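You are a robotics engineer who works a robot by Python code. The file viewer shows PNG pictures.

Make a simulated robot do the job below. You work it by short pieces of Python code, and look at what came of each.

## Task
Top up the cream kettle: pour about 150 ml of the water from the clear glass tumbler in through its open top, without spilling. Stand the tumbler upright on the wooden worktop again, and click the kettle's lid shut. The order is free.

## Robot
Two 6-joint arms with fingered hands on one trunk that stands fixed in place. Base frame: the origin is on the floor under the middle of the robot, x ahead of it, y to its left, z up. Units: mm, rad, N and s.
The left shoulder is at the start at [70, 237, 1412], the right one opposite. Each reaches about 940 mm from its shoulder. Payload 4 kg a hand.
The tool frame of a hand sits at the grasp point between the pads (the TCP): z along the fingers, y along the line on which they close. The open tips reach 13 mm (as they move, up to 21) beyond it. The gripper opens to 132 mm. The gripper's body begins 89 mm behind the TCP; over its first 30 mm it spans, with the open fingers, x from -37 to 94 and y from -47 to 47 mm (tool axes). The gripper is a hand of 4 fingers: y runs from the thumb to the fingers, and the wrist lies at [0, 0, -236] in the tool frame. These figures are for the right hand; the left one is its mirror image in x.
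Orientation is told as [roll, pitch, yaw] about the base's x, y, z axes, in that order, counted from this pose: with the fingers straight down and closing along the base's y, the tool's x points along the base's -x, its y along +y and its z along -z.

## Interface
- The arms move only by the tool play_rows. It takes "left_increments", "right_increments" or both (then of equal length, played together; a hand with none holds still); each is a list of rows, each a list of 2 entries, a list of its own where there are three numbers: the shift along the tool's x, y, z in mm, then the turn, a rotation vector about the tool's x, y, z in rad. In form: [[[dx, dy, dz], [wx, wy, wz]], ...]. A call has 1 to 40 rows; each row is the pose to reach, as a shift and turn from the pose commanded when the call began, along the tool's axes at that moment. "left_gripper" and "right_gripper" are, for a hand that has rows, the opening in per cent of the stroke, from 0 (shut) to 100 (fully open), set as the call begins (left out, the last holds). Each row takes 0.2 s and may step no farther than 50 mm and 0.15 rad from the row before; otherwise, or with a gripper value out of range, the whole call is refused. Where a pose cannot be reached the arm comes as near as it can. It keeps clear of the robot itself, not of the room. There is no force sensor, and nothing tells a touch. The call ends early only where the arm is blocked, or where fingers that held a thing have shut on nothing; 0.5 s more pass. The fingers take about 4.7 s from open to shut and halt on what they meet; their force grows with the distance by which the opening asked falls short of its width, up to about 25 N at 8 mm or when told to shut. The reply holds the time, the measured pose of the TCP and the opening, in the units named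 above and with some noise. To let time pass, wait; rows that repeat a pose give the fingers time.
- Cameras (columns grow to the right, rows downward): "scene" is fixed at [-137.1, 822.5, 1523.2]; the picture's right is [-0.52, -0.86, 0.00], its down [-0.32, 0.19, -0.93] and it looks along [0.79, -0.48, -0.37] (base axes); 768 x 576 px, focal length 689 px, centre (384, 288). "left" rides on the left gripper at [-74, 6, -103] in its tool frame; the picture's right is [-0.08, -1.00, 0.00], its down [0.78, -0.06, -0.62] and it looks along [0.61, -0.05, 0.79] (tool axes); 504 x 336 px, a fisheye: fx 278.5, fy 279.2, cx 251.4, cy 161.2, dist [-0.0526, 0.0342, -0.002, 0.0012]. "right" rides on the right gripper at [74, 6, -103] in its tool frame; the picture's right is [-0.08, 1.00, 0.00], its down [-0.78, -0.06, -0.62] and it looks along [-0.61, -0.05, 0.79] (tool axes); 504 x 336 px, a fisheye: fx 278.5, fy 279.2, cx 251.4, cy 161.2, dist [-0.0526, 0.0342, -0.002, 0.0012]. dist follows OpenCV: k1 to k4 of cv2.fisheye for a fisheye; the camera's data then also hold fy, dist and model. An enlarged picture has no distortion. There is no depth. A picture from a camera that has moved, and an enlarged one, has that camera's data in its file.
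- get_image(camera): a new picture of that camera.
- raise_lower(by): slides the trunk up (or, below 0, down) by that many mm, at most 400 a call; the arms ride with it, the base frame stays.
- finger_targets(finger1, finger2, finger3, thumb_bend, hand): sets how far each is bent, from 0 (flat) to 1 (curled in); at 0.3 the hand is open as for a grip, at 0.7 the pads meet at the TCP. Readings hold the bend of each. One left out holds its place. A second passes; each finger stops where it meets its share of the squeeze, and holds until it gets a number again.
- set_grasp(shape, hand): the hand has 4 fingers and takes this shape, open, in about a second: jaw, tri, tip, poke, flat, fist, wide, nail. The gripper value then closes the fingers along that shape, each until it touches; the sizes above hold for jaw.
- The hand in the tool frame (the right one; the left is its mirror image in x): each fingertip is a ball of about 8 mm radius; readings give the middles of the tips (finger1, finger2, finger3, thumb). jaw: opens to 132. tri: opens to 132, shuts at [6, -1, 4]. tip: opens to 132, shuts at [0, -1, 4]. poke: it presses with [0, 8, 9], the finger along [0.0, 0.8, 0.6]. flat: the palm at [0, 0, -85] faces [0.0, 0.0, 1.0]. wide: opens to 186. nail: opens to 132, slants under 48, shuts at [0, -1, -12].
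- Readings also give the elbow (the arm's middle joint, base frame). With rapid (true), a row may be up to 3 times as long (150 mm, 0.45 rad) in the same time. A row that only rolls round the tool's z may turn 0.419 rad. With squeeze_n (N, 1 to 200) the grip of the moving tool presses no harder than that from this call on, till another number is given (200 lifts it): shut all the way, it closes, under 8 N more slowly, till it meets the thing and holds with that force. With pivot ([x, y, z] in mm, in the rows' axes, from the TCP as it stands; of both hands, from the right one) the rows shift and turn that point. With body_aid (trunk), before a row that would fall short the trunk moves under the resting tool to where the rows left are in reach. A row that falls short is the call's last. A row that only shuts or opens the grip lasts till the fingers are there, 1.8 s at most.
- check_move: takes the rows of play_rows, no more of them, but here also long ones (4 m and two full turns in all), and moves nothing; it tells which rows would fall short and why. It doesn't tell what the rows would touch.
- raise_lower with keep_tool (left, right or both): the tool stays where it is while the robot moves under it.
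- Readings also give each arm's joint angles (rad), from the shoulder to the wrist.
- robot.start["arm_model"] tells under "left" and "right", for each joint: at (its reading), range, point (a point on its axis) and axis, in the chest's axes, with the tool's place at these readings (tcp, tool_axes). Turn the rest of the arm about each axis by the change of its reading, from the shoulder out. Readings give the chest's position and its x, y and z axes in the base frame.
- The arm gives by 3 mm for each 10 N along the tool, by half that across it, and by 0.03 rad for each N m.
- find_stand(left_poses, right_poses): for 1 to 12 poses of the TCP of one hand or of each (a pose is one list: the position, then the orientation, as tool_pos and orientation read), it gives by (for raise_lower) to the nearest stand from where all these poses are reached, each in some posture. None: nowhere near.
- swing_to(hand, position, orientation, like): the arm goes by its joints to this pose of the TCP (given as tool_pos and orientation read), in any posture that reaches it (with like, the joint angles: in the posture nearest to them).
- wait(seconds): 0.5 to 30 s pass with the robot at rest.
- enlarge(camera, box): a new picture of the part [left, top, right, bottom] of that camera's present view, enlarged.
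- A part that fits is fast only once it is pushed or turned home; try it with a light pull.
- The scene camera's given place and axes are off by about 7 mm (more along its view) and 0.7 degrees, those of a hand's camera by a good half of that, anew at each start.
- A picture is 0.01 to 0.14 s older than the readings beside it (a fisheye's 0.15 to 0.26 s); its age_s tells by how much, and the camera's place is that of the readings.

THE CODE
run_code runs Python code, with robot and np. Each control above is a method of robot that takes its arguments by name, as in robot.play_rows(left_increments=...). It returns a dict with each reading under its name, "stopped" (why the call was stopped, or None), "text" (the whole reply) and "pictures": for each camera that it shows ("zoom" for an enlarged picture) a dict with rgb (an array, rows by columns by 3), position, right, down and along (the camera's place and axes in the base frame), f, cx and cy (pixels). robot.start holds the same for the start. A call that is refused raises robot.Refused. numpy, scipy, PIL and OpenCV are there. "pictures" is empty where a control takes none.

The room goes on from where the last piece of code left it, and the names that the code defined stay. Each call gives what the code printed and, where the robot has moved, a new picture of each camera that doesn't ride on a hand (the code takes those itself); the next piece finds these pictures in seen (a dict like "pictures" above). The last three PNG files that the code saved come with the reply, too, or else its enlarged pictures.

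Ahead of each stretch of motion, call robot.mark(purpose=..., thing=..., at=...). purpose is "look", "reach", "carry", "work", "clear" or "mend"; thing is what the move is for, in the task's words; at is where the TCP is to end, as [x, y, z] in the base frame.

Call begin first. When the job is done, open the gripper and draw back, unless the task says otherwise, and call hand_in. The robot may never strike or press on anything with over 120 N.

Request:
begin()

```text
The code runs in /workdir/runs/start0.
t: 0.0
left_tool_pos: [367.9, 423.8, 1411.5]
left_orientation: [-0.002, 0.0, 0.0]
left_opening: 132.0
left_shape: jaw
left_bend: [0.3, 0.3, 0.3, 0.3]
left_fingertips: [[-23.7, 74.0, 5.4], [0.0, 74.3, 5.2], [23.2, 74.0, 4.9], [0.7, -75.9, 3.9]]
left_joint angles: [0.279, 2.236, 0.0, 2.025, -0.857, 1.557, -1.218]
left_elbow: [38.5, 517.1, 1634.2]
right_tool_pos: [665.7, 37.7, 1429.5]
right_orientation: [0.001, -0.001, 0.0]
right_opening: 131.9
right_shape: jaw
right_bend: [0.3, 0.3, 0.3, 0.3]
right_fingertips: [[22.7, 74.9, 5.4], [0.2, 73.6, 5.2], [-23.1, 73.8, 5.6], [0.9, -75.9, 3.4]]
right_joint angles: [1.904, -0.401, 0.0, 0.136, 0.141, -2.011, -1.129]
right_elbow: [372.0, -97.3, 1549.2]
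trunk travel left (down, up): [-894.0, 46.0]
chest position: [0.8, -0.1, 1411.9]
chest axes: [[1.0, 0.0001, -0.0003], [-0.0001, 1.0, -0.0002], [0.0003, 0.0002, 1.0]]
at 0 s; pictures: scene
```

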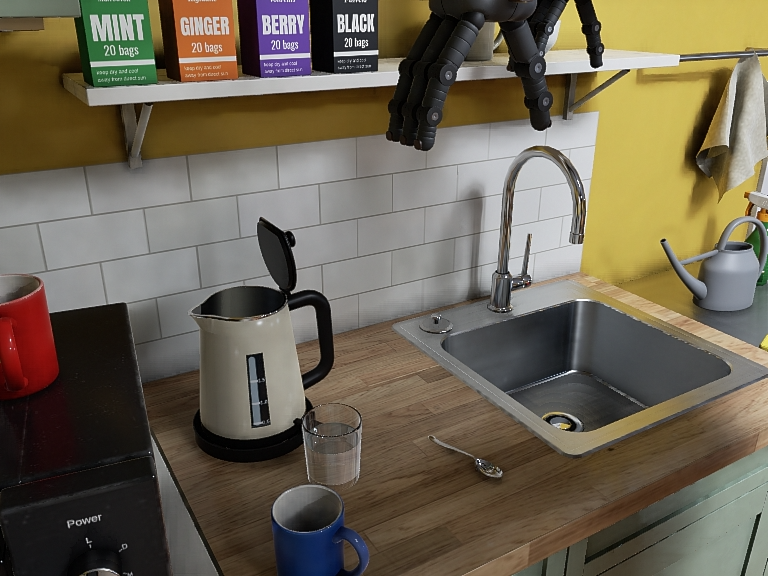

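```python
from PIL import Image
import json
S=robot.start
print({k:v for k,v in S.items() if k not in('pictures','text')})
def save(p,name): Image.fromarray(np.asarray(p['rgb']).astype('uint8')).save(name)
def cam(p): return {k:(np.round(v,4).tolist() if k!='rgb' and not isinstance(v,str) else None) for k,v in p.items()}
for c in ['left','right']:
    r=robot.get_image(camera=c); p=r['pictures'][c]; save(p,c+'0.png'); print(cam(p)); globals()[c+'0']=p
r=robot.enlarge(camera='scene',box=[150,200,450,500]); z0=r['pictures']['zoom']; save(z0,'z0.png'); print(cam(z0))
sc0=S['pictures']['scene'];print(cam(sc0))
```

```text
{'stopped': None, 't': 0.0, 'left_tool_pos': [367.9, 423.8, 1411.5], 'left_orientation': [-0.002, 0.0, 0.0], 'left_opening': 132.0, 'left_shape': 'jaw', 'left_bend': [0.3, 0.3, 0.3, 0.3], 'left_fingertips': [[-23.7, 74.0, 5.4], [0.0, 74.3, 5.2], [23.2, 74.0, 4.9], [0.7, -75.9, 3.9]], 'left_joint angles': [0.279, 2.236, 0.0, 2.025, -0.857, 1.557, -1.218], 'left_elbow': [38.5, 517.1, 1634.2], 'right_tool_pos': [665.7, 37.7, 1429.5], 'right_orientation': [0.001, -0.001, 0.0], 'right_opening': 131.9, 'right_shape': 'jaw', 'right_bend': [0.3, 0.3, 0.3, 0.3], 'right_fingertips': [[22.7, 74.9, 5.4], [0.2, 73.6, 5.2], [-23.1, 73.8, 5.6], [0.9, -75.9, 3.4]], 'right_joint angles': [1.904, -0.401, 0.0, 0.136, 0.141, -2.011, -1.129], 'right_elbow': [372.0, -97.3, 1549.2], 'trunk travel left (down, up)': [-894.0, 46.0], 'chest position': [0.8, -0.1, 1411.9], 'chest axes': [[1.0, 0.0001, -0.0003], [-0.0001, 1.0, -0.0002], [0.0003, 0.0002, 1.0]], 'arm_model': {'left': {'at': [0.27908, 2.23664, 0.0, 2.02511, -0.85731, 1.55753, -1.21841], 'range': [[-1.15192, 2.96706], [-0.40143, 2.56563], [0.0, 0.0], [0.03491, 2.51327], [-2.86234, 2.86234], [-2.00713, 2.00713], [-3.00197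, 3.00197]], 'point': [[69.6, 163.5, 0.3], [69.6, 236.5, 0.3], [51.2, 321.0, 64.2], [38.6, 518.3, 221.8], [149.6, 502.7, 240.9], [367.6, 422.5, 237.9], [367.6, 422.5, 182.9]], 'axis': [[0.0, -1.0, -0.0002], [0.9612, 0.0, 0.2757], [0.0, 0.0, 0.0], [0.2168, 0.6178, -0.7558], [-0.9385, 0.3451, 0.0128], [0.3451, 0.9386, 0.0003], [-0.0005, -0.0002, 1.0]], 'slides': [False, False, False, False, False, False, False], 'tcp': [367.7, 422.5, 1.5], 'tool_axes': [[-1.0, 0.0, -0.0005], [0.0, 1.0, 0.0002], [0.0005, 0.0002, -1.0]]}, 'right': {'at': [1.90346, -0.40125, 0.0, 0.13526, 0.14102, -2.0101, -1.12905], 'range': [[-1.15192, 2.96706], [-0.40143, 2.56563], [0.0, 0.0], [0.03491, 2.51327], [-2.86234, 2.86234], [-2.00713, 2.00713], [-3.00197, 3.00197]], 'point': [[69.6, -164.0, 0.2], [69.6, -237.0, 0.2], [163.1, -195.0, 32.6], [371.1, -97.0, 137.7], [474.4, -53.1, 156.2], [664.4, 36.8, 255.1], [664.4, 36.8, 200.1]], 'axis': [[0.0, -1.0, -0.0002], [0.3269, 0.0002, -0.9451], [0.0, 0.0, 0.0], [0.3691, -0.9206, 0.1275], [0.818, 0.3869, 0.4257], [0.4275, -0.904, 0.0003], [0.0006, -0.0001, -1.0]], 'slides': [False, False, False, False, False, False, False], 'tcp': [664.5, 36.8, 18.7], 'tool_axes': [[-1.0, 0.0, -0.0006], [0.0, 1.0, -0.0001], [0.0006, -0.0001, -1.0]]}}}
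{'position': [442.5, 429.9, 1514.5], 'right': [0.077, -0.997, -0.0001], 'down': [-0.7864, -0.0608, 0.6147], 'along': [-0.6129, -0.0473, -0.7887], 'f': 278.5, 'cx': 251.4, 'cy': 161.2, 'fy': 279.2, 'dist': [-0.0526, 0.0342, -0.002, 0.0012], 'model': None, 'age_s': 0.164, 'rgb': None}
{'position': [589.8, 44.5, 1531.9], 'right': [0.077, 0.997, 0.0001], 'down': [0.7853, -0.0607, 0.6162], 'along': [0.6143, -0.0475, -0.7876], 'f': 278.5, 'cx': 251.4, 'cy': 161.2, 'fy': 279.2, 'dist': [-0.0526, 0.0342, -0.002, 0.0012], 'model': None, 'age_s': 0.229, 'rgb': None}
{'position': [-137.1, 822.5, 1523.2], 'right': [-0.5158, -0.8567, 0.0], 'down': [-0.321, 0.1933, -0.9271], 'along': [0.7943, -0.4782, -0.3747], 'f': 1323.3, 'cx': 545.3, 'cy': 169.0, 'age_s': 0.058, 'rgb': None}
{'position': [-137.1, 822.5, 1523.2], 'right': [-0.5158, -0.8567, 0.0], 'down': [-0.321, 0.1933, -0.9271], 'along': [0.7943, -0.4782, -0.3747], 'f': 689.2, 'cx': 384.0, 'cy': 288.0, 'age_s': 0.058, 'rgb': None}
at 0 s; pictures: left0.png, right0.png, z0.png
```

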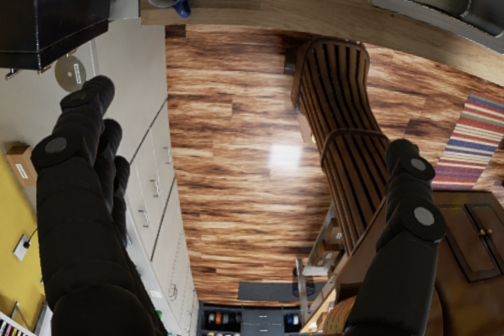

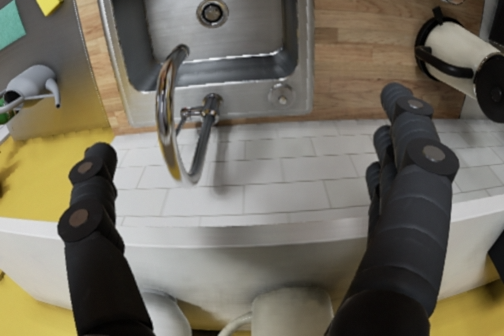

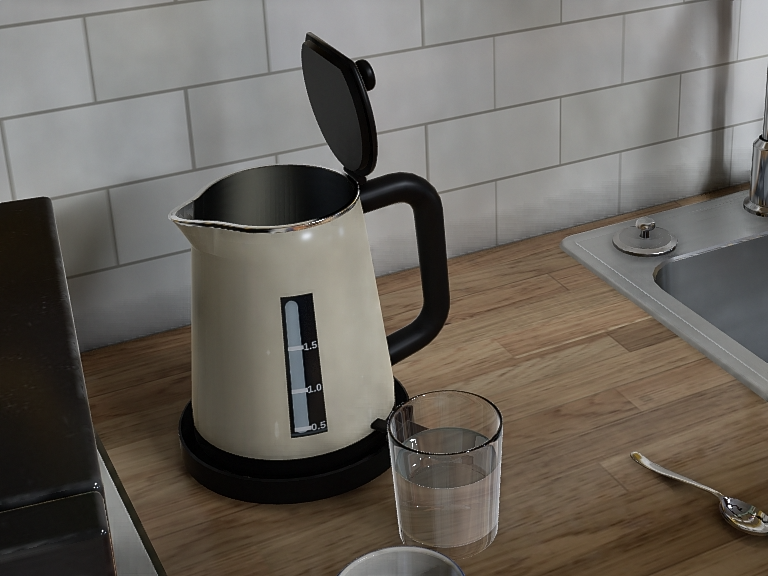

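```python
def zoom(c,box,name):
    r=robot.enlarge(camera=c,box=box); p=r['pictures']['zoom']; save(p,name+'.png'); globals()[name]=p; print(name,p['rgb'].shape,cam(p)); return p
zoom('scene',[272,390,400,500],'zg')
zoom('scene',[180,205,340,335],'zk')
zoom('right',[380,0,504,130],'zr')
```

```text
zg (576, 768, 3) {'position': [-137.1, 822.5, 1523.2], 'right': [-0.5158, -0.8567, 0.0], 'down': [-0.321, 0.1933, -0.9271], 'along': [0.7943, -0.4782, -0.3747], 'f': 3609.1, 'cx': 635.3, 'cy': -534.1, 'age_s': 0.058, 'rgb': None}
zk (576, 768, 3) {'position': [-137.1, 822.5, 1523.2], 'right': [-0.5158, -0.8567, 0.0], 'down': [-0.321, 0.1933, -0.9271], 'along': [0.7943, -0.4782, -0.3747], 'f': 3053.8, 'cx': 933.4, 'cy': 367.8, 'age_s': 0.058, 'rgb': None}
zr (504, 504, 3) {'position': [589.8, 44.5, 1531.9], 'right': [0.077, 0.997, 0.0001], 'down': [0.7853, -0.0607, 0.6162], 'along': [0.6143, -0.0475, -0.7876], 'f': 450.9, 'cx': -228.5, 'cy': 512.4, 'age_s': 0.229, 'rgb': None}
at 0 s; pictures: zg.png, zk.png, zr.png
```

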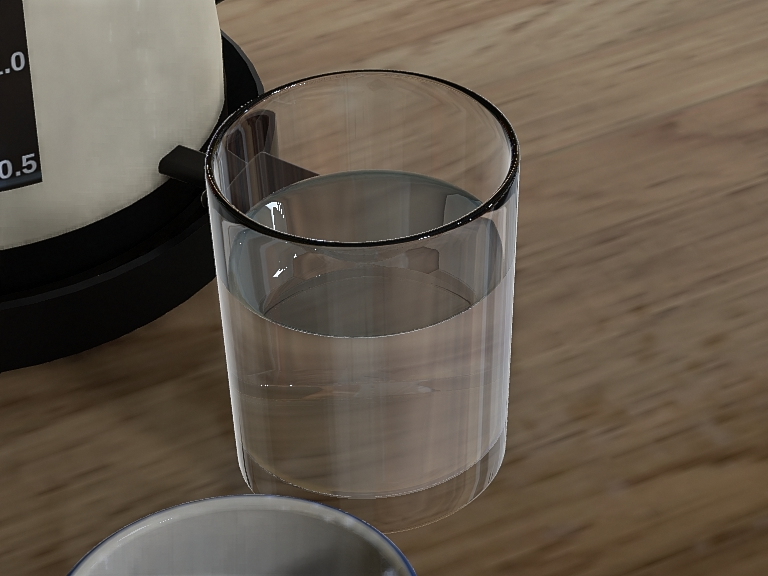

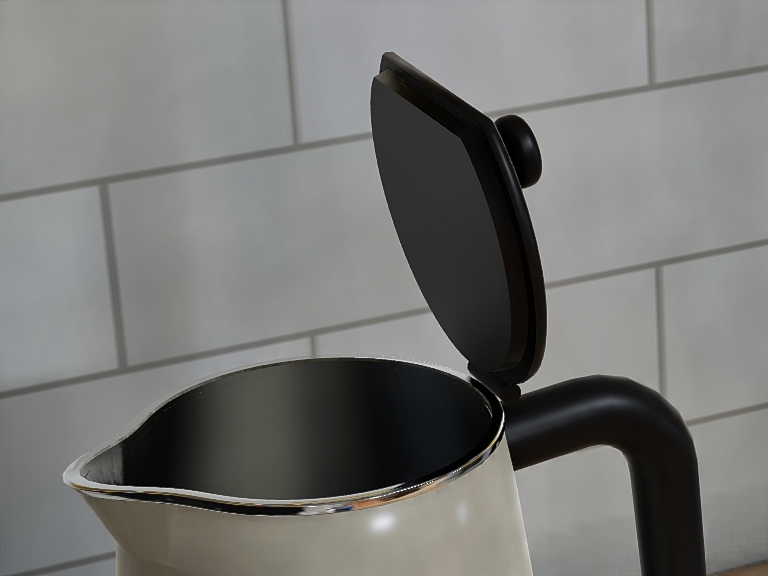

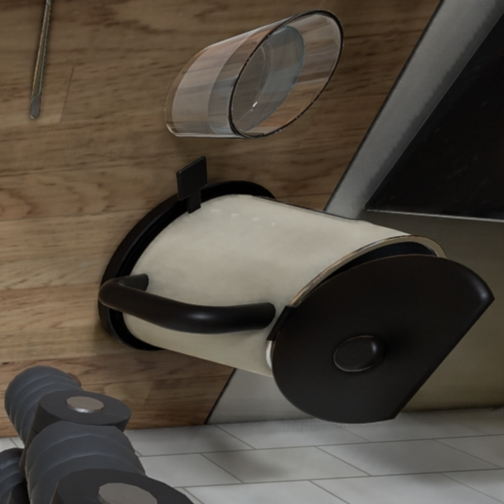

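```python
import cv2
def ray(p,u,v):
    if p.get('dist') is not None:
        K=np.array([[p['f'],0,p['cx']],[0,p['fy'],p['cy']],[0,0,1.]])
        x,y=cv2.fisheye.undistortPoints(np.array([[[u,v]]],float),K,np.array(p['dist'],float))[0,0]
    else:
        x=(u-p['cx'])/p['f'];y=(v-p['cy'])/p['f']
    d=x*np.array(p['right'])+y*np.array(p['down'])+np.array(p['along'])
    return np.array(p['position'],float),d/np.linalg.norm(d)
def proj(p,X):
    X=np.atleast_2d(np.array(X,float))-np.array(p['position'])
    c=np.stack([X@np.array(p[k]) for k in('right','down','along')],1)
    if p.get('dist') is not None:
        r=np.hypot(c[:,0],c[:,1]);th=np.arctan2(r,c[:,2]);k=p['dist']
        td=th*(1+k[0]*th**2+k[1]*th**4+k[2]*th**6+k[3]*th**8)
        return np.stack([p['cx']+p['f']*td*c[:,0]/r,p['cy']+p['fy']*td*c[:,1]/r],1)
    return np.stack([p['cx']+p['f']*c[:,0]/c[:,2],p['cy']+p['f']*c[:,1]/c[:,2]],1)
def tri(*obs):
    A=np.zeros((3,3));b=np.zeros(3);rs=[ray(*o) for o in obs]
    for o,d in rs:
        M=np.eye(3)-np.outer(d,d);A+=M;b+=M@o
    X=np.linalg.solve(A,b)
    return X.round(1),[round(float(np.linalg.norm(np.cross(X-o,d))),1) for o,d in rs]
def onz(p,u,v,z):
    o,d=ray(p,u,v);return (o+d*(z-o[2])/d[2]).round(1)
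zoom('right',[160,0,330,130],'zr2')
zoom('scene',[380,280,620,490],'zs2')
zoom('left',[100,0,260,60],'zl2')
```

```text
zr2 (504, 504, 3) {'position': [589.8, 44.5, 1531.9], 'right': [0.077, 0.997, 0.0001], 'down': [0.7853, -0.0607, 0.6162], 'along': [0.6143, -0.0475, -0.7876], 'f': 688.0, 'cx': 272.4, 'cy': 530.2, 'age_s': 0.229, 'rgb': None}
zs2 (576, 768, 3) {'position': [-137.1, 822.5, 1523.2], 'right': [-0.5158, -0.8567, 0.0], 'down': [-0.321, 0.1933, -0.9271], 'along': [0.7943, -0.4782, -0.3747], 'f': 1890.5, 'cx': 65.8, 'cy': 21.9, 'age_s': 0.058, 'rgb': None}
zl2 (504, 504, 3) {'position': [442.5, 429.9, 1514.5], 'right': [0.077, -0.997, -0.0001], 'down': [-0.7864, -0.0608, 0.6147], 'along': [-0.6129, -0.0473, -0.7887], 'f': 667.7, 'cx': 480.0, 'cy': 634.3, 'age_s': 0.164, 'rgb': None}
at 0 s; pictures: zr2.png, zs2.png, zl2.png
```

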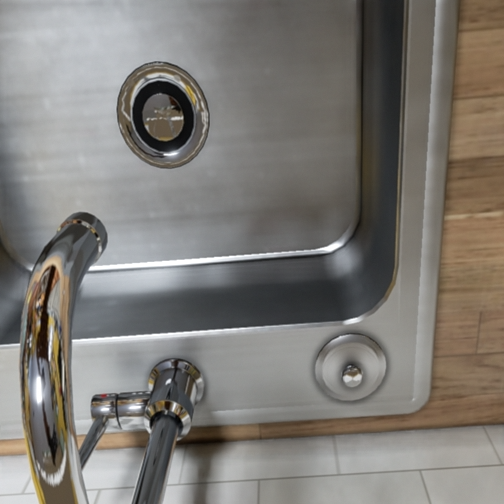

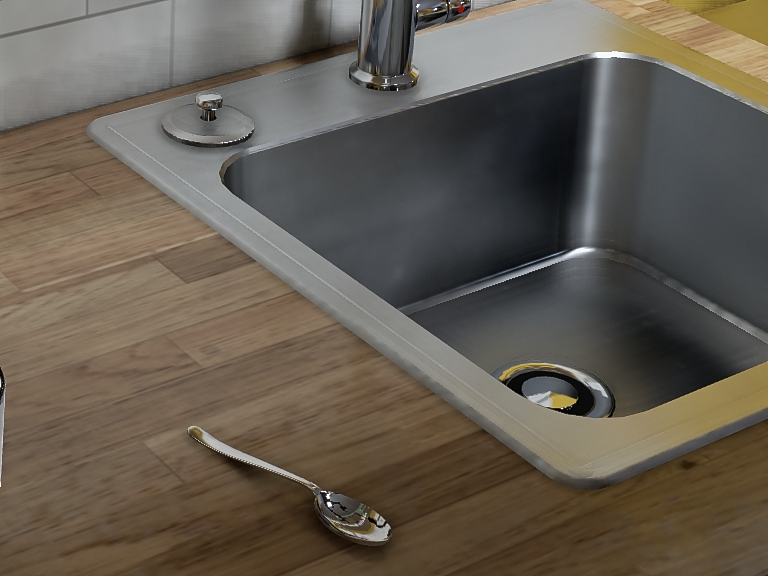

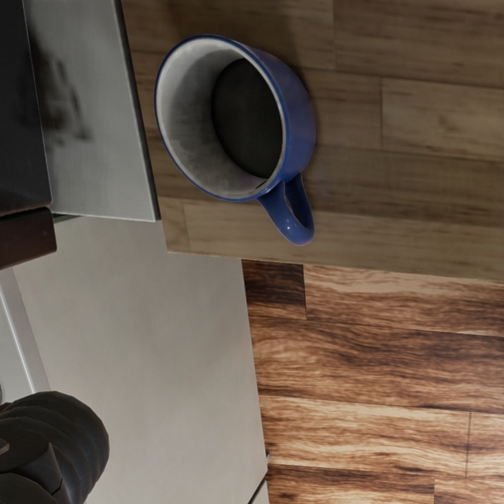

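```python
print('plug knob',tri((zs2,209,99),(zr2,352,376)))
print('plug ctr',tri((zs2,208,124),(zr2,351,367)))
print('sink corner',tri((zs2,88,127),(zr2,425,407)))
print('drain',tri((zs2,552,393),(zr2,163,115)))
print('spoon tip',tri((zs2,190,430),(zr,34,118)))
print('lid knob',tri((zk,527,150),(zr,354,354)))
print('lid corner near',tri((zk,494,119),(zr,494,299)))
print('lid corner far',tri((zk,391,53),(zr,394,417)))
print('glass rim ctr',tri((zg,362,157),(zr,286,75)))
print('switch corner',tri((zg,180,146),(zr,189,212)))
print('mug rim ctr',tri((sc0,307,508),(zl2,221,118)))
```

```text
plug knob (array([866.4,  96.1, 963.6]), [2.4, 2.4])
plug ctr (array([866.4,  96.7, 944.2]), [2.0, 2.0])
sink corner (array([915.8, 167.8, 939. ]), [2.1, 2.1])
drain (array([672.4, -67.9, 771.7]), [1.9, 1.9])
spoon tip (array([577.7, 311.9, 928. ]), [0.8, 0.8])
lid knob (array([ 731.6,  448.6, 1216. ]), [5.0, 5.0])
lid corner near (array([ 691.5,  476.3, 1241.8]), [4.7, 4.7])
lid corner far (array([ 770.2,  477.7, 1242. ]), [5.9, 5.9])
glass rim ctr (array([ 569.2,  475.7, 1015.4]), [2.7, 2.7])
switch corner (array([669.4, 482.2, 964.7]), [4.0, 4.0])
mug rim ctr (array([ 428.5,  581.2, 1017.6]), [0.7, 0.7])
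at 0 s; pictures: none, as the robot has not moved
```

```python
zoom('scene',[0,260,400,576],'zm')
zoom('right',[330,0,504,336],'zr3')
zoom('left',[0,0,200,120],'zl3')
```

```text
zm (576, 768, 3) {'position': [-137.1, 822.5, 1523.2], 'right': [-0.5158, -0.8567, 0.0], 'down': [-0.321, 0.1933, -0.9271], 'along': [0.7943, -0.4782, -0.3747], 'f': 1256.3, 'cx': 699.9, 'cy': 51.0, 'age_s': 0.058, 'rgb': None}
zr3 (504, 504, 3) {'position': [589.8, 44.5, 1531.9], 'right': [0.077, 0.997, 0.0001], 'down': [0.7853, -0.0607, 0.6162], 'along': [0.6143, -0.0475, -0.7876], 'f': 229.3, 'cx': 25.0, 'cy': 236.8, 'age_s': 0.229, 'rgb': None}
zl3 (504, 504, 3) {'position': [442.5, 429.9, 1514.5], 'right': [0.077, -0.997, -0.0001], 'down': [-0.7864, -0.0608, 0.6147], 'along': [-0.6129, -0.0473, -0.7887], 'f': 355.1, 'cx': 570.8, 'cy': 461.2, 'age_s': 0.164, 'rgb': None}
at 0 s; pictures: zm.png, zr3.png, zl3.png
```

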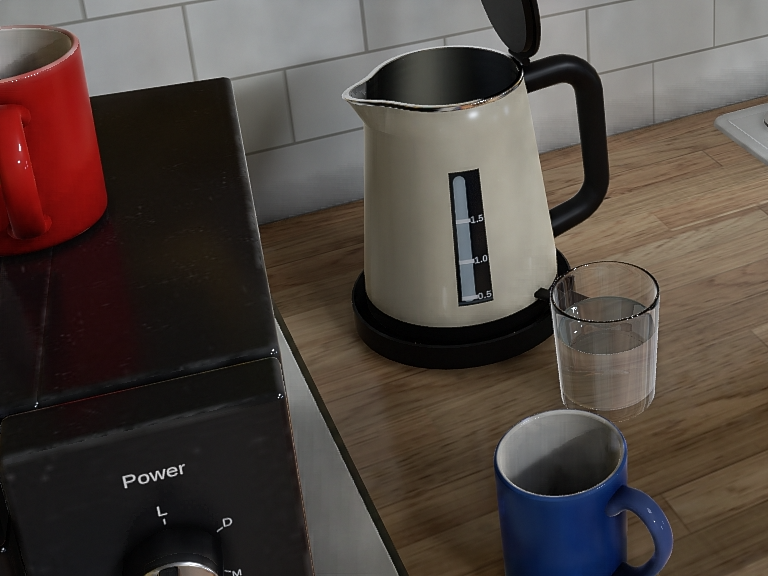

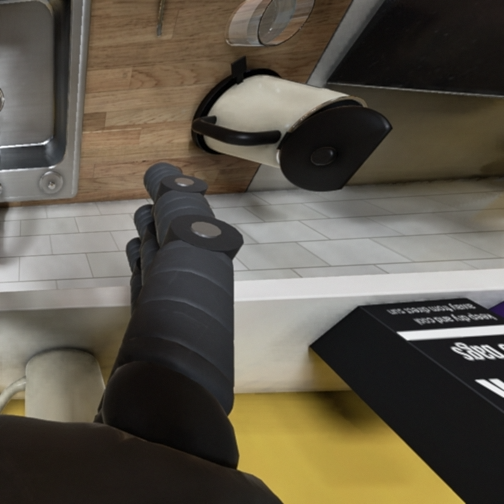

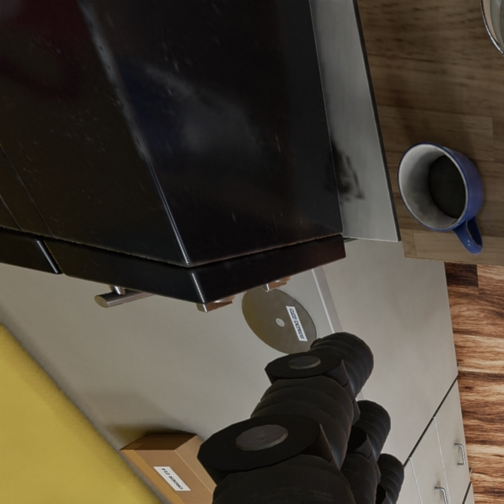

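```python
m=tri((zm,279,357),(zl3,190,266));print('mw corner',m)
print('mw back corner',onz(zm,230,78,m[0][2]))
for z in (925,935):
  print(z,'worktop corner',onz(zl2,167,252,z),onz(zl2,503,280,z),'mw bottom',onz(zl3,342,236,z+15),onz(zl3,310,0,z+15),onz(zr,367,209,z+15))
  print(' counter seam',onz(zl2,160,220,z),onz(zl2,120,0,z),onz(zr,443,0,z),onz(zr,207,424,z),onz(zm,277,308,z),onz(zm,406,575,z))
  print(' front edge scene',onz(sc0,500,556,z),onz(sc0,767,410,z))
  print(' wall',onz(zr3,20,205,z),onz(zr3,245,192,z),onz(sc0,145,383,z),onz(sc0,390,322,z))
print('switch',[onz(zr,u,v,963) for u,v in[(177,172),(205,156),(206,185),(180,200)]])
print('tea box corner', tri((sc0,333,73),(zr3,359,306)))
im=Image.fromarray(sc0['rgb'].astype('uint8')).resize((1536,1152),Image.LANCZOS);im.save('big.png')
```

```text
mw corner (array([ 365.3,  740.7, 1183.4]), [0.5, 0.5])
mw back corner [ 707.   690.2 1183.4]
925 worktop corner [339.8 665.  925. ] [340.5 403.8 925. ] mw bottom [362.7 738.8 940. ] [569.9 706.4 940. ] [682.2 689.6 940. ]
 counter seam [361.  665.8 925. ] [482.3 665.3 925. ] [523.1 659.  925. ] [947.1 664.1 925. ] [819.3 663.2 925. ] [476.6 667.6 925. ]
 front edge scene [337.  377.3 925. ] [ 363.4 -199.   925. ]
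 wall [940.    2.2 925. ] [947.3 660.1 925. ] [968.7 638.6 925. ] [964.1 145.1 925. ]
935 worktop corner [341.5 661.  935. ] [342.2 404.2 935. ] mw bottom [364.  733.4 950. ] [567.7 701.6 950. ] [680.6 678.7 950. ]
 counter seam [362.3 661.8 935. ] [481.6 661.3 935. ] [524.2 648.8 935. ] [941.2 653.9 935. ] [803.3 665.9 935. ] [466.3 670.2 935. ]
 front edge scene [329.1 384.7 935. ] [ 355.1 -181.9  935. ]
 wall [934.2   2.9 935. ] [941.4 650.  935. ] [950.3 641.7 935. ] [945.7 156.4 935. ]
switch [array([631. , 450.9, 963. ]), array([620. , 472.6, 963. ]), array([644.3, 485.5, 963. ]), array([655.4, 465.1, 963. ])]
tea box corner (array([ 796.3,  340.7, 1421.3]), [17.0, 17.0])
at 0 s; pictures: big.png
```

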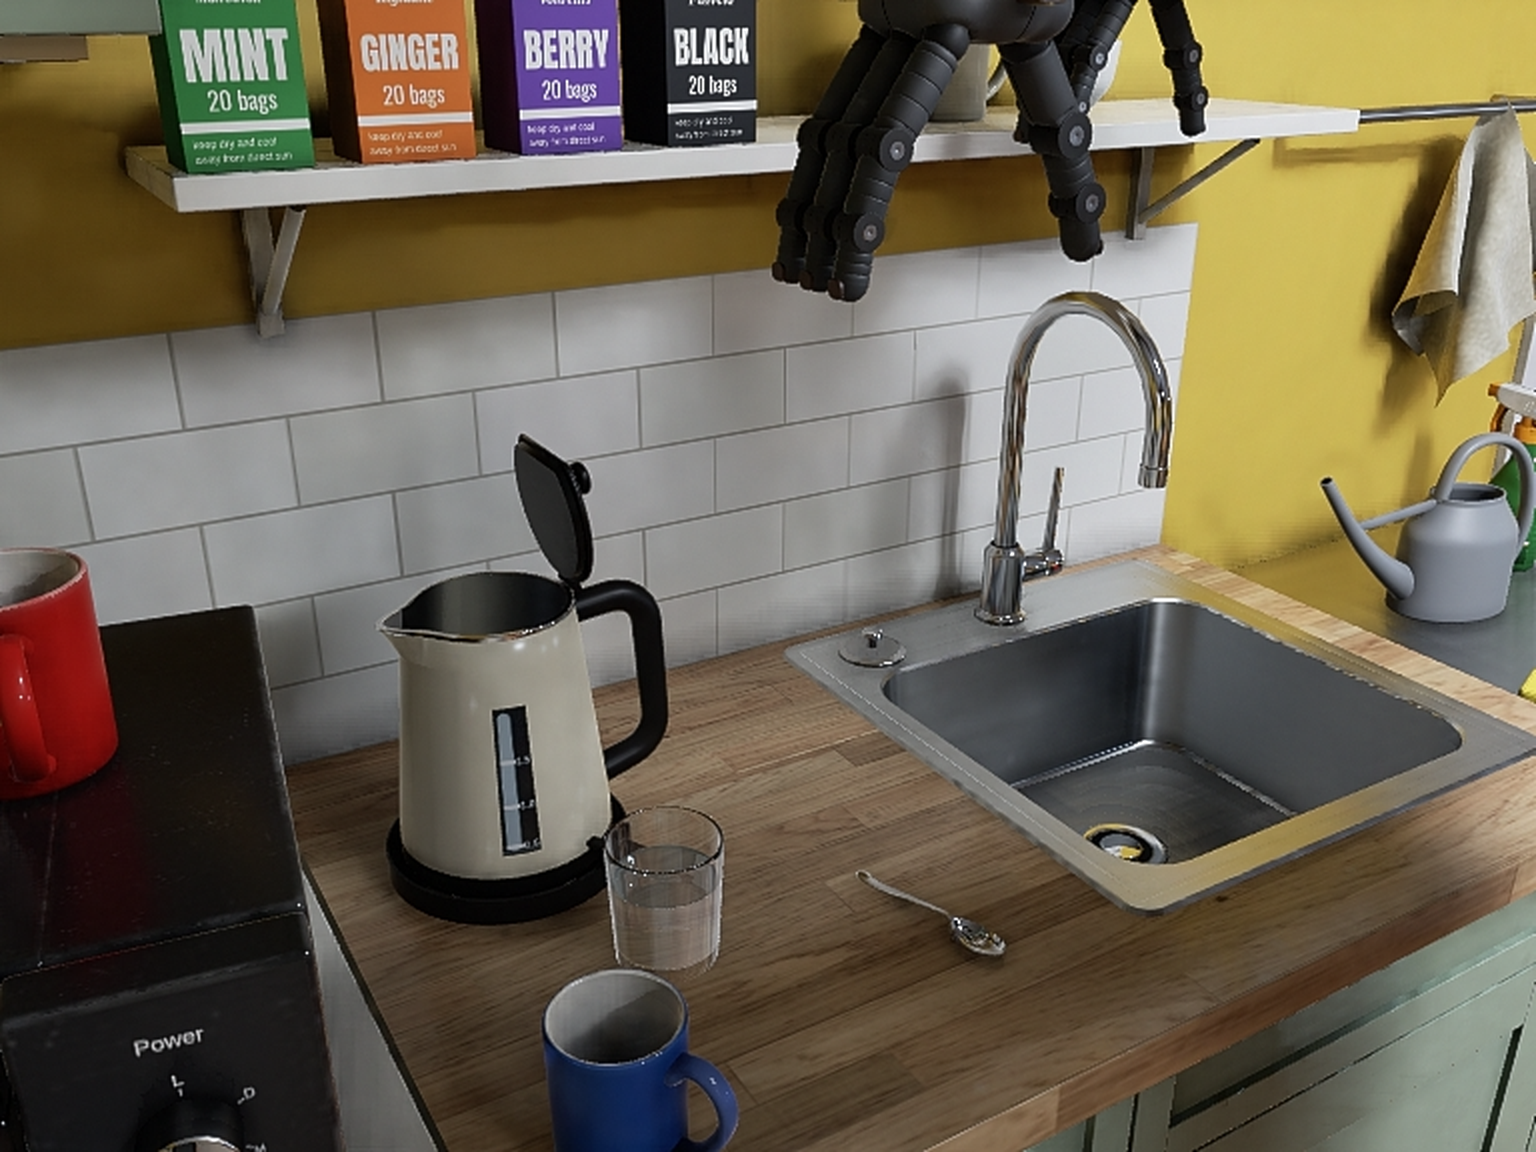

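```python
from scipy.spatial.transform import Rotation as Rot
from scipy.optimize import least_squares
from scipy.ndimage import map_coordinates, gaussian_filter
def corr(p,c):
    # c: shift (3) & rotvec (3) in camera axes
    A=np.stack([p['right'],p['down'],p['along']],1).astype(float)
    B=A@Rot.from_rotvec(c[3:]).as_matrix()
    q=dict(p);q['position']=np.array(p['position'])+A@c[:3];q['right'],q['down'],q['along']=B.T
    return q
T=[(0,0,170,333),(1,0,375,312),(2,0,553,292),(3,0,712,275),(0,1,183,429),(1,1,382,402),(2,1,557,376),(3,1,713,355),(4,1,852,334),(-.5,1,76,446),(.5,1,289,416),(1.5,1,473,390),(2.5,1,639,366),(3.5,1,785,346),(4.5,1,915,327),(-.5,2,92,541),(.5,2,298,507),(1.5,2,480,476),(2.5,2,641,449),(3.5,2,785,424),(4.5,2,914,403),(0,2,201,524),(1,2,392,491),(3,2,715,437),(4,2,850,414),(6,2,1082,375),(1,3,403,577),(3,3,716,512),(4,3,848,486),(6,3,1078,441),(.5,3,313,596),(2.5,3,643,528),(3.5,3,784,500),(4.5,3,910,474),(6.5,3,1126,432),(.5,4,323,676),(2.5,4,646,603),(3.5,4,783,571),(4.5,4,908,543),(3,4,717,587)]
T=np.array(T,float)
def wallpt(w,i,j):
    x0,yaw,y0,z0,tw,th=w
    i=np.asarray(i,float);j=np.asarray(j,float)
    y=y0-tw*i
    return np.stack([x0-np.sin(yaw)*(y-400),400+np.cos(yaw)*(y-400),z0-th*j],-1)
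F={'plugk':[('s',zs2,209,99),('r',zr2,352,376)],'plug':[('s',zs2,208,124),('r',zr2,351,367)],'drain':[('s',zs2,552,393),('r',zr2,163,115)],
'spoon':[('s',zs2,190,430),('r',zr,34,118)],'lidn':[('s',zk,494,119),('r',zr,494,299)],'lidf':[('s',zk,391,53),('r',zr,394,417)],
'sw':[('s',zg,180,146),('r',zr,200,208)],'mw':[('s',zm,279,357),('l',zl3,190,266)],'mug':[('s',sc0,307,508),('l',zl2,221,118)],'glass':[('s',zg,362,157),('r',zr,286,75)]}
def resid(x):
    C={'s':x[0:6],'r':x[6:12],'l':x[12:18]};w=x[18:24];zt,xf=x[24:26];P=x[26:].reshape(-1,3)
    r=[x[0:3]/[4,4,7],x[3:6]/.008,x[6:9]/2.5,x[9:12]/.006,x[12:15]/2.5,x[15:18]/.006]
    r.append(((proj(corr(sc0,C['s']),wallpt(w,T[:,0],T[:,1]))-T[:,2:]/2)/.6).ravel())
    for X,(k,ob) in zip(P,F.items()):
        for c,p,u,v in ob: r.append((proj(corr(p,C[c]),X)[0]-[u,v])/(p['f']*(.0012 if c=='s' else .003)))
    n=np.array([np.cos(w[1]),np.sin(w[1]),0])
    def oz(p,u,v,z):
        o,d=ray(p,u,v);return o+d*(z-o[2])/d[2]
    for c,p,u,v in [('r',zr2,5,440),('r',zr2,500,423),('r',zr,207,424),('s',zs2,0,131),('s',zs2,340,45),('s',z0,85,351)]:
        r.append([((oz(corr(p,C[c]),u,v,zt)-[w[0],400,0])@n)/2.5])
    for c,p,u,v in [('l',zl2,167,252),('l',zl2,503,280),('s',sc0,529,544)]:
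        r.append([((oz(corr(p,C[c]),u,v,zt)-[xf,400,0])@n)/2.5])
    return np.concatenate(r)
x0=np.r_[np.zeros(18),945,0,600,1270,150,75,930,340,np.concatenate([tri(*[o[1:] for o in ob])[0] for ob in F.values()])]
s=least_squares(resid,x0,x_scale='jac');x=s.x
np.set_printoptions(suppress=True,precision=4,linewidth=150)
sd=np.sqrt(np.diag(np.linalg.inv(s.jac.T@s.jac)))
print(s.cost*2,len(s.fun));print(x[:18].reshape(3,6));print(x[18:26],sd[18:26])
for k,X in zip(F,x[26:].reshape(-1,3)):print(k,X.round(1))
C={'s':x[0:6],'r':x[6:12],'l':x[12:18]}
```

```text
98.68677467384366 147
[[-2.1551  1.1445  6.0718 -0.0146  0.0004  0.0008]
 [-0.2184  1.6162 -0.4893 -0.0004 -0.0037 -0.0052]
 [ 0.0012  1.0539  1.6786 -0.0047  0.0007  0.0003]]
[ 948.039    -0.0119  682.0844 1293.5077  150.6861   75.4193  915.9953  331.5259] [6.064  0.004  4.7938 3.9563 1.229  0.6743 6.7633 3.3862]
plugk [877.8  93.  936.9]
plug [877.7  93.5 917. ]
drain [678.3 -76.9 740.5]
spoon [577.4 314.8 910.8]
lidn [ 691.5  481.  1230.8]
lidf [ 771.5  481.8 1230.4]
sw [664.8 490.2 955.2]
mw [ 360.6  743.7 1178.1]
mug [ 424.5  584.3 1007.6]
glass [ 568.   480.1 1002.5]
at 0 s; pictures: none, as the robot has not moved
```

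```python
def oz(p,u,v,z):
    o,d=ray(p,u,v);return o+d*(z-o[2])/d[2]
def circ(c,r,n=360):
    t=np.linspace(0,2*np.pi,n);return np.array(c)+r*np.stack([np.cos(t),np.sin(t),0*t],1)
def pdist(P,pts):
    # signed-less distance of pts to polyline P
    out=[]
    a=P[:-1];b=P[1:];ab=b-a
    for q in np.array(pts,float):
        t=np.clip(((q-a)*ab).sum(1)/((ab**2).sum(1)+1e-12),0,1);d=a+ab*t[:,None]-q;n=np.linalg.norm(d,axis=1);i=n.argmin()
        out.append(n[i]*np.sign(ab[i,0]*d[i,1]-ab[i,1]*d[i,0]))
    return np.array(out)
zkc=corr(zk,C['s']);zrc=corr(zr,C['r']);z0c=corr(z0,C['s']);zgc=corr(zg,C['s'])
krim_s=[(200,381),(260,363),(340,356),(420,362),(480,383),(505,415),(490,450),(440,482),(360,502),(280,508),(160,405)]
krim_r=[(310,280),(350,250),(400,236),(430,240)]
kb_s=[(182,460),(200,485),(240,500),(290,503),(340,495),(385,472)]
def rk(x):
    return np.r_[pdist(proj(zkc,circ(x[:3],x[3])),krim_s)/3,pdist(proj(zrc,circ(x[:3],x[3])),krim_r)/2,pdist(proj(z0c,circ([x[0],x[1],x[4]],x[5])),kb_s)/1.5]
s=least_squares(rk,[730,530,1130,55,917,85]);print(s.x,s.fun.round(1));K=s.x
print('spout',oz(zkc,64,477,K[2]),'hinge',oz(zkc,512,392,K[2]+8),oz(zkc,474,368,K[2]+8))
Image.fromarray(zg['rgb'][40:560,170:560].astype('uint8')).resize((390*2,520*2),Image.LANCZOS).save('zg2.png')
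```

```text
[ 734.5616  529.1693 1122.7137   60.0049  916.0871   92.6605] [-0.4 -0.9 -0.3 -0.1  0.3  0.9  0.6 -0.1  0.4  0.6  0.9 -1.5 -2.4 -0.5  0.3  0.3 -0.9  0.   0.3 -0.3  0.6]
spout [ 740.5679  609.6867 1122.7137] hinge [ 712.8067  471.3841 1130.7137] [ 737.6338  473.9426 1130.7137]
at 0 s; pictures: zg2.png
```

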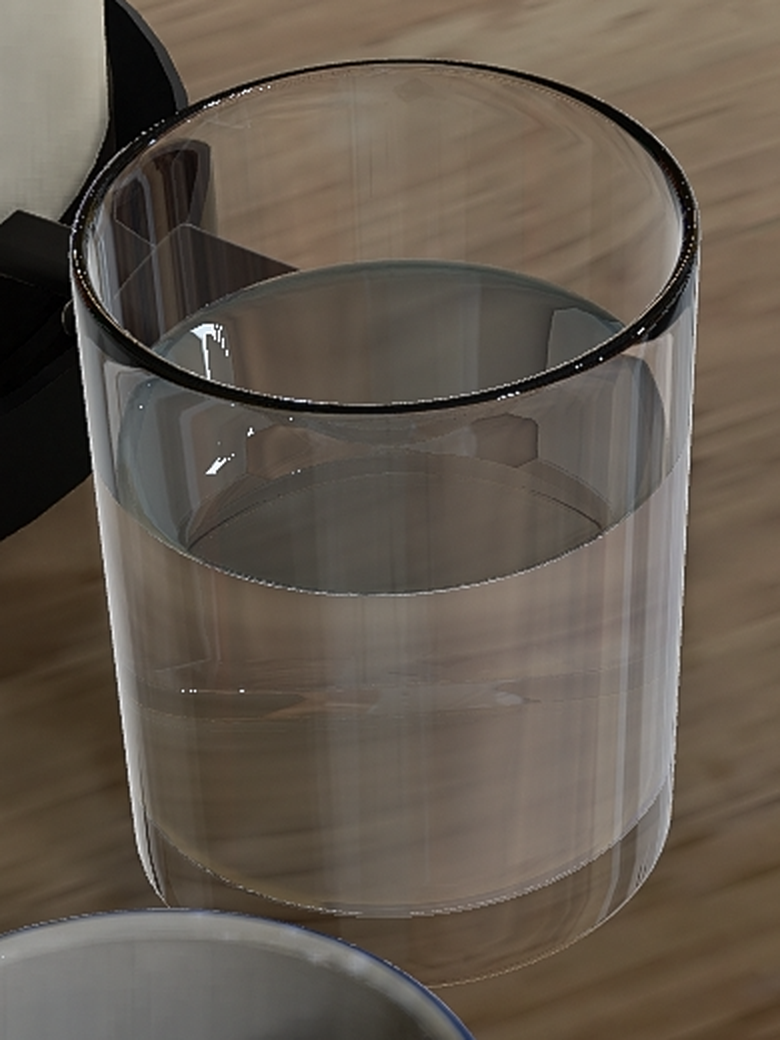

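```python
cv=lambda L:[(170+u/2,40+v/2) for u,v in L]
g_rim=cv([(69,250),(100,175),(160,122),(280,74),(400,58),(520,71),(620,112),(680,168),(700,225),(660,325),(560,381),(470,405),(370,413),(260,402),(160,372),(95,318)])
g_rim_r=[(229,105),(240,72),(270,35),(300,15),(325,11),(343,35),(337,65),(310,106),(275,131),(248,138)]
g_bot=cv([(430,986),(500,974),(570,949),(630,908),(664,858),(160,900),(142,862)])
g_bot_r=[(165,120),(168,95),(185,65),(175,134)]
g_wat=cv([(110,500),(185,551),(290,587),(390,596),(500,580),(600,537),(670,480)])
g_flo=cv([(150,825),(220,877),(300,905),(400,915),(500,898),(580,865),(650,808)])
def rg(x):
    cx,cy,zr_,R,zb,Rb,zw,zf=x
    Rz=lambda z:Rb+(R-Rb)*(z-zb)/(zr_-zb)
    return np.r_[pdist(proj(zgc,circ([cx,cy,zr_],R)),g_rim)/2,pdist(proj(zrc,circ([cx,cy,zr_],R)),g_rim_r)/2,pdist(proj(zgc,circ([cx,cy,zb],Rb)),g_bot)/2,pdist(proj(zrc,circ([cx,cy,zb],Rb)),g_bot_r)/2,
      pdist(proj(zgc,circ([cx,cy,zw],Rz(zw))),g_wat)/2,pdist(proj(zgc,circ([cx,cy,zf],Rz(zf))),g_flo)/2]
s=least_squares(rg,[568,480,1003,40,917,38,975,925]);print(s.x,s.fun.round(1));G=s.x
# arm model
AM=S['arm_model']
def fk(q,hand='left',chest=(0.8,-0.1,1411.9)):
    m=AM[hand];R=np.eye(3);t=np.zeros(3);pts=[]
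    for i in range(7):
        p=np.array(m['point'][i]);pts.append(R@p+t+chest)
        Ri=Rot.from_rotvec(np.array(m['axis'][i])*(q[i]-m['at'][i])).as_matrix()
        t=t+R@(p-Ri@p);R=R@Ri
    return R@np.array(m['tcp'])+t+chest,R@np.array(m['tool_axes']).T,np.array(pts)
def ik(P,Rt,q0,hand='left',chest=(0.8,-0.1,1411.9)):
    idx=[0,1,3,4,5,6];rg_=np.array(AM[hand]['range'])[idx]
    def f(x):
        q=np.zeros(7);q[idx]=x;p,R,_=fk(q,hand,chest);return np.r_[p-P,200*Rot.from_matrix(R@Rt.T).as_rotvec()]
    s=least_squares(f,np.clip(np.array(q0)[idx],rg_[:,0]+1e-4,rg_[:,1]-1e-4),bounds=(rg_[:,0],rg_[:,1]));q=np.zeros(7);q[idx]=s.x
    return q,np.linalg.norm(s.fun)
R0=np.diag([-1.,1,-1])
def o2R(o): return Rot.from_euler('xyz',o).as_matrix()@R0
def R2o(R): return Rot.from_matrix(R@R0).as_euler('xyz')
d2r=np.pi/180
def side(head,pitch): return o2R([0,-(90-pitch)*d2r,head*d2r])
q0=S['left_joint angles']
for ch in (1412,1300,1200):
  for hd in (15,30,45):
    R=side(hd,12)
    for back in (120,0):
        q,e=ik(np.array([568,480,962.])-back*R[:,2],R,[0.3,0.8,0,1.6,-0.8,-0.6,0],chest=(0.8,0,ch));pts=fk(q,chest=(0.8,0,ch))[2]
        print(ch,hd,back,q.round(2),round(e,1),'elbow',pts[3].round(),'wrist',pts[5].round())
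```

```text
[ 569.994   479.6405 1002.1932   39.9385  911.9939   35.7287  974.8052  924.3456] [-0.5 -0.  -0.4 -0.4 -0.7 -0.4  0.4  0.8  0.3 -1.7 -0.4  0.2  0.7  0.9 -0.3 -0.  -0.2 -0.4  0.   0.1  0.2  0.7  0.7  1.   1.8  0.9  0.4  0.1 -0.4
 -0.5  0.3 -0.1  0.3  0.1 -0.  -0.3  0.8 -1.2  0.9  0.4 -0.2 -0.2  0.3 -0.5 -0.7  0.1  0.  -0.4  0.2  0.3  0.2]
1412 15 120 [-0.61  0.61  0.    2.05 -0.84 -0.58  3.  ] 26.3 elbow [ -73.  442. 1154.] wrist [ 248.  368. 1057.]
1412 15 0 [-0.28  0.54  0.    1.68 -0.84 -0.32  3.  ] 6.3 elbow [  16.  421. 1108.] wrist [ 348.  418. 1019.]
1412 30 120 [-0.51  0.29  0.    2.01 -1.08 -0.65  3.  ] 0.9 elbow [ -70.  338. 1097.] wrist [ 267.  305. 1037.]
1412 30 0 [-0.21  0.37  0.    1.68 -0.98 -0.57  3.  ] 1.3 elbow [  32.  366. 1079.] wrist [ 368.  364. 1013.]
1412 45 120 [-0.34 -0.01  0.    1.92 -1.28 -0.81  2.92] 0.0 elbow [ -20.  232. 1064.] wrist [ 321.  234. 1036.]
1412 45 0 [-0.1   0.22  0.    1.62 -1.11 -0.81  3.  ] 1.3 elbow [  65.  314. 1061.] wrist [ 405.  317. 1013.]
1300 15 120 [-0.65  0.85  0.    2.32 -0.71 -0.91  3.  ] 31.7 elbow [ -49.  505. 1093.] wrist [ 251.  349. 1037.]
1300 15 0 [-0.36  0.81  0.    1.97 -0.54 -0.56  2.93] 0.0 elbow [  13.  496. 1058.] wrist [ 345.  420. 1011.]
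1300 30 120 [-0.53  0.49  0.    2.32 -0.75 -0.92  2.77] 0.0 elbow [ -62.  404. 1011.] wrist [ 266.  306. 1036.]
1300 30 0 [-0.23  0.54  0.    1.99 -0.61 -0.81  2.75] 0.0 elbow [ 30. 421. 994.] wrist [ 368.  364. 1011.]
1300 45 120 [-0.31 -0.02  0.    2.23 -1.02 -0.94  2.52] 0.0 elbow [-11. 230. 950.] wrist [ 321.  234. 1036.]
1300 45 0 [-0.1   0.3   0.    1.93 -0.83 -1.    2.69] 0.0 elbow [ 67. 344. 957.] wrist [ 404.  317. 1011.]
1200 15 120 [-0.58  1.07  0.    2.51 -0.55 -1.24  3.  ] 48.2 elbow [   4.  552. 1040.] wrist [ 260.  325. 1020.]
1200 15 0 [-0.35  1.13  0.    2.17 -0.32 -0.84  3.  ] 10.2 elbow [  47.  560. 1045.] wrist [ 353.  408. 1010.]
1200 30 120 [-0.44  0.76  0.    2.51 -0.55 -1.23  2.76] 10.0 elbow [-12. 483. 952.] wrist [ 272.  306. 1025.]
1200 30 0 [-0.18  0.77  0.    2.2  -0.37 -1.06  2.7 ] 0.0 elbow [ 54. 486. 941.] wrist [ 368.  364. 1011.]
1200 45 120 [-0.18 -0.03  0.    2.44 -0.87 -1.14  2.19] 0.0 elbow [ 39. 227. 842.] wrist [ 321.  234. 1036.]
1200 45 0 [-0.01  0.41  0.    2.14 -0.63 -1.22  2.5 ] 0.0 elbow [ 98. 379. 871.] wrist [ 404.  317. 1011.]
at 0 s; pictures: none, as the robot has not moved
```

```python
up=np.array([0,0,1.])
def hv(a): return np.array([np.cos(a*d2r),np.sin(a*d2r),0])
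def pourpose(Rg,dang,th,lip,hr=41,Rr=40):
    d=hv(dang);Q=Rot.from_rotvec(np.cross(up,d)*th*d2r).as_matrix()
    return np.array(lip)-Q@(d*Rr+up*hr),Q@Rg
def interp(A,B,n):
    rv=Rot.from_matrix(B[1]@A[1].T).as_rotvec()
    return [(A[0]+(B[0]-A[0])*t,Rot.from_rotvec(rv*t).as_matrix()@A[1]) for t in np.linspace(0,1,n+1)[1:]]
def follow(path,q,ch=1412):
    out=[]
    for P,R in path:
        q,e=ik(P,R,q,chest=(0.8,0,ch));out.append(np.r_[q,e,fk(q,chest=(0.8,0,ch))[2][3],fk(q,chest=(0.8,0,ch))[2][5]])
    return np.array(out)
np.set_printoptions(precision=2)
for ch in (1412,1330):
 for hd2,da in ((0,-90),(20,-70),(35,-55),(50,-40)):
    Rg=side(35,12);Pg=np.array([570,480,960.])
    q,e=ik(Pg,Rg,[-.2,.4,0,1.7,2.1,.6,-.1],chest=(0.8,0,ch))
    R2=side(hd2,12)
    path=interp((Pg,Rg),(Pg+[0,0,220],Rg),4);path+=interp(path[-1],pourpose(R2,da,0,[735,545,1225]),4)
    path+=[pourpose(R2,da,t,[735,540,z]) for t,z in((20,1205),(40,1180),(55,1165),(70,1155))]
    o=follow(path,q,ch);print(ch,hd2,q);print(o[[3,7,9,11]])
    P,R=path[-1];print('  cam corners',[(P+R@np.array(c)).round() for c in([-94,-25,-89],[-94,25,-89],[-94,-47,-89])])
```

```text
1412 0 [-0.17  0.31  0.    1.65  2.1   0.64 -0.13]
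[[  -0.11    0.64    0.      2.19    2.71    1.14   -0.55    0.     71.03  450.16 1122.85  380.57  347.39 1229.17]
 [   0.31    0.86    0.      1.36    1.23   -0.41    1.16    0.    171.5   507.23 1198.01  503.76  585.01 1233.13]
 [   0.28    0.81    0.      1.38    0.79   -0.31    0.85    0.    168.96  496.22 1183.68  503.76  565.42 1211.95]
 [   0.26    0.77    0.      1.4     0.38   -0.22    0.71    0.    167.04  485.19 1170.95  503.76  546.03 1195.38]]
  cam corners [array([ 667.,  480., 1193.]), array([ 667.,  497., 1240.]), array([ 667.,  472., 1172.])]
1412 20 [-0.17  0.31  0.    1.65  2.1   0.64 -0.13]
[[  -0.11    0.64    0.      2.19    2.71    1.14   -0.55    0.     71.03  450.16 1122.85  380.57  347.39 1229.17]
 [   0.24    0.67    0.      1.55    2.86    0.52   -0.66   29.44  166.78  459.51 1146.95  505.11  482.8  1198.67]
 [   0.26    0.66    0.      1.55    2.86    0.62   -1.37    6.1   172.78  456.87 1146.99  510.08  480.26 1205.01]
 [   0.27    0.61    0.      1.54    2.68    0.61   -1.78    0.    178.3   442.67 1137.92  515.65  466.59 1195.43]]
  cam corners [array([ 692.,  460., 1193.]), array([ 686.,  476., 1240.]), array([ 695.,  453., 1172.])]
1412 35 [-0.17  0.31  0.    1.65  2.1   0.64 -0.13]
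[[  -0.11    0.64    0.      2.19    2.71    1.14   -0.55    0.     71.03  450.16 1122.85  380.57  347.39 1229.17]
 [   0.32    0.59    0.      1.62    2.85    0.84   -0.73    0.    192.82  436.16 1139.2   522.63  445.17 1233.17]
 [   0.32    0.52    0.      1.58    2.61    0.89   -1.3     0.    198.95  414.02 1127.    531.    428.2  1212.  ]
 [   0.34    0.45    0.      1.53    2.39    0.87   -1.71    0.    208.26  392.79 1119.04  542.13  412.31 1195.43]]
  cam corners [array([ 714.,  452., 1193.]), array([ 704.,  466., 1240.]), array([ 719.,  446., 1172.])]
1412 50 [-0.17  0.31  0.    1.65  2.1   0.64 -0.13]
[[  -0.11    0.64    0.      2.19    2.71    1.14   -0.55    0.     71.03  450.16 1122.85  380.57  347.39 1229.17]
 [   0.41    0.41    0.      1.57    2.52    1.05   -0.63    0.    230.73  380.27 1124.1   555.7   393.6  1233.17]
 [   0.42    0.35    0.      1.5     2.31    1.1    -1.22    0.    237.3   360.53 1118.71  566.89  379.21 1212.  ]
 [   0.45    0.3     0.      1.43    2.12    1.08   -1.63    0.    248.34  342.92 1118.28  581.75  366.74 1195.43]]
  cam corners [array([ 738.,  450., 1193.]), array([ 725.,  461., 1240.]), array([ 743.,  445., 1172.])]
1330 0 [-0.19  0.41  0.    1.89  2.38  0.8  -0.37]
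[[   0.03    0.75    0.      2.29    2.86    1.34   -0.61    3.87  109.21  481.77 1069.98  382.08  343.54 1225.27]
 [  -0.82    2.19    0.      1.46    2.04    0.55    1.75    0.    244.45  527.62 1450.25  503.76  585.02 1233.12]
 [  -0.87    2.23    0.      1.49    2.37    0.66    0.81    0.    259.02  519.39 1447.89  503.76  565.42 1211.95]
 [  -0.92    2.27    0.      1.53    2.51    0.82    0.22    0.    272.79  510.3  1446.5   503.77  546.02 1195.39]]
  cam corners [array([ 667.,  480., 1193.]), array([ 667.,  497., 1240.]), array([ 667.,  472., 1172.])]
1330 20 [-0.19  0.41  0.    1.89  2.38  0.8  -0.37]
[[   0.03    0.75    0.      2.29    2.86    1.34   -0.61    3.87  109.21  481.77 1069.98  382.08  343.54 1225.27]
 [   0.31    0.7     0.      1.65    2.86    0.65   -0.69   46.87  183.13  466.78 1077.91  510.98  469.06 1178.89]
 [   0.33    0.69    0.      1.65    2.86    0.75   -1.41   23.12  190.43  463.4  1078.22  515.95  466.54 1186.43]
 [   0.34    0.69    0.      1.66    2.86    0.76   -1.93    2.51  192.78  463.35 1079.31  516.56  464.67 1192.65]]
  cam corners [array([ 692.,  460., 1193.]), array([ 686.,  476., 1240.]), array([ 695.,  453., 1172.])]
1330 35 [-0.19  0.41  0.    1.89  2.38  0.8  -0.37]
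[[   0.03    0.75    0.      2.29    2.86    1.34   -0.61    3.87  109.21  481.77 1069.98  382.08  343.54 1225.27]
 [   0.42    0.6     0.      1.69    2.86    0.99   -0.81   12.8   220.26  438.74 1073.24  529.38  432.72 1221.87]
 [   0.41    0.58    0.      1.69    2.76    1.03   -1.44    0.    219.61  432.54 1068.12  531.    428.21 1212.  ]
 [   0.42    0.51    0.      1.65    2.56    0.99   -1.89    0.    228.02  410.25 1057.53  542.12  412.32 1195.44]]
  cam corners [array([ 714.,  452., 1193.]), array([ 704.,  466., 1240.]), array([ 719.,  446., 1172.])]
1330 50 [-0.19  0.41  0.    1.89  2.38  0.8  -0.37]
[[   0.03    0.75    0.      2.29    2.86    1.34   -0.61    3.87  109.21  481.77 1069.98  382.08  343.54 1225.27]
 [   0.52    0.45    0.      1.66    2.62    1.19   -0.78    0.    256.59  392.97 1065.19  555.7   393.6  1233.17]
 [   0.51    0.39    0.      1.61    2.42    1.21   -1.39    0.    260.85  372.69 1057.14  566.89  379.21 1212.  ]
 [   0.53    0.33    0.      1.55    2.23    1.17   -1.83    0.    269.28  353.86 1054.42  581.74  366.75 1195.43]]
  cam corners [array([ 738.,  450., 1193.]), array([ 725.,  461., 1240.]), array([ 743.,  445., 1172.])]
at 0 s; pictures: none, as the robot has not moved
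```

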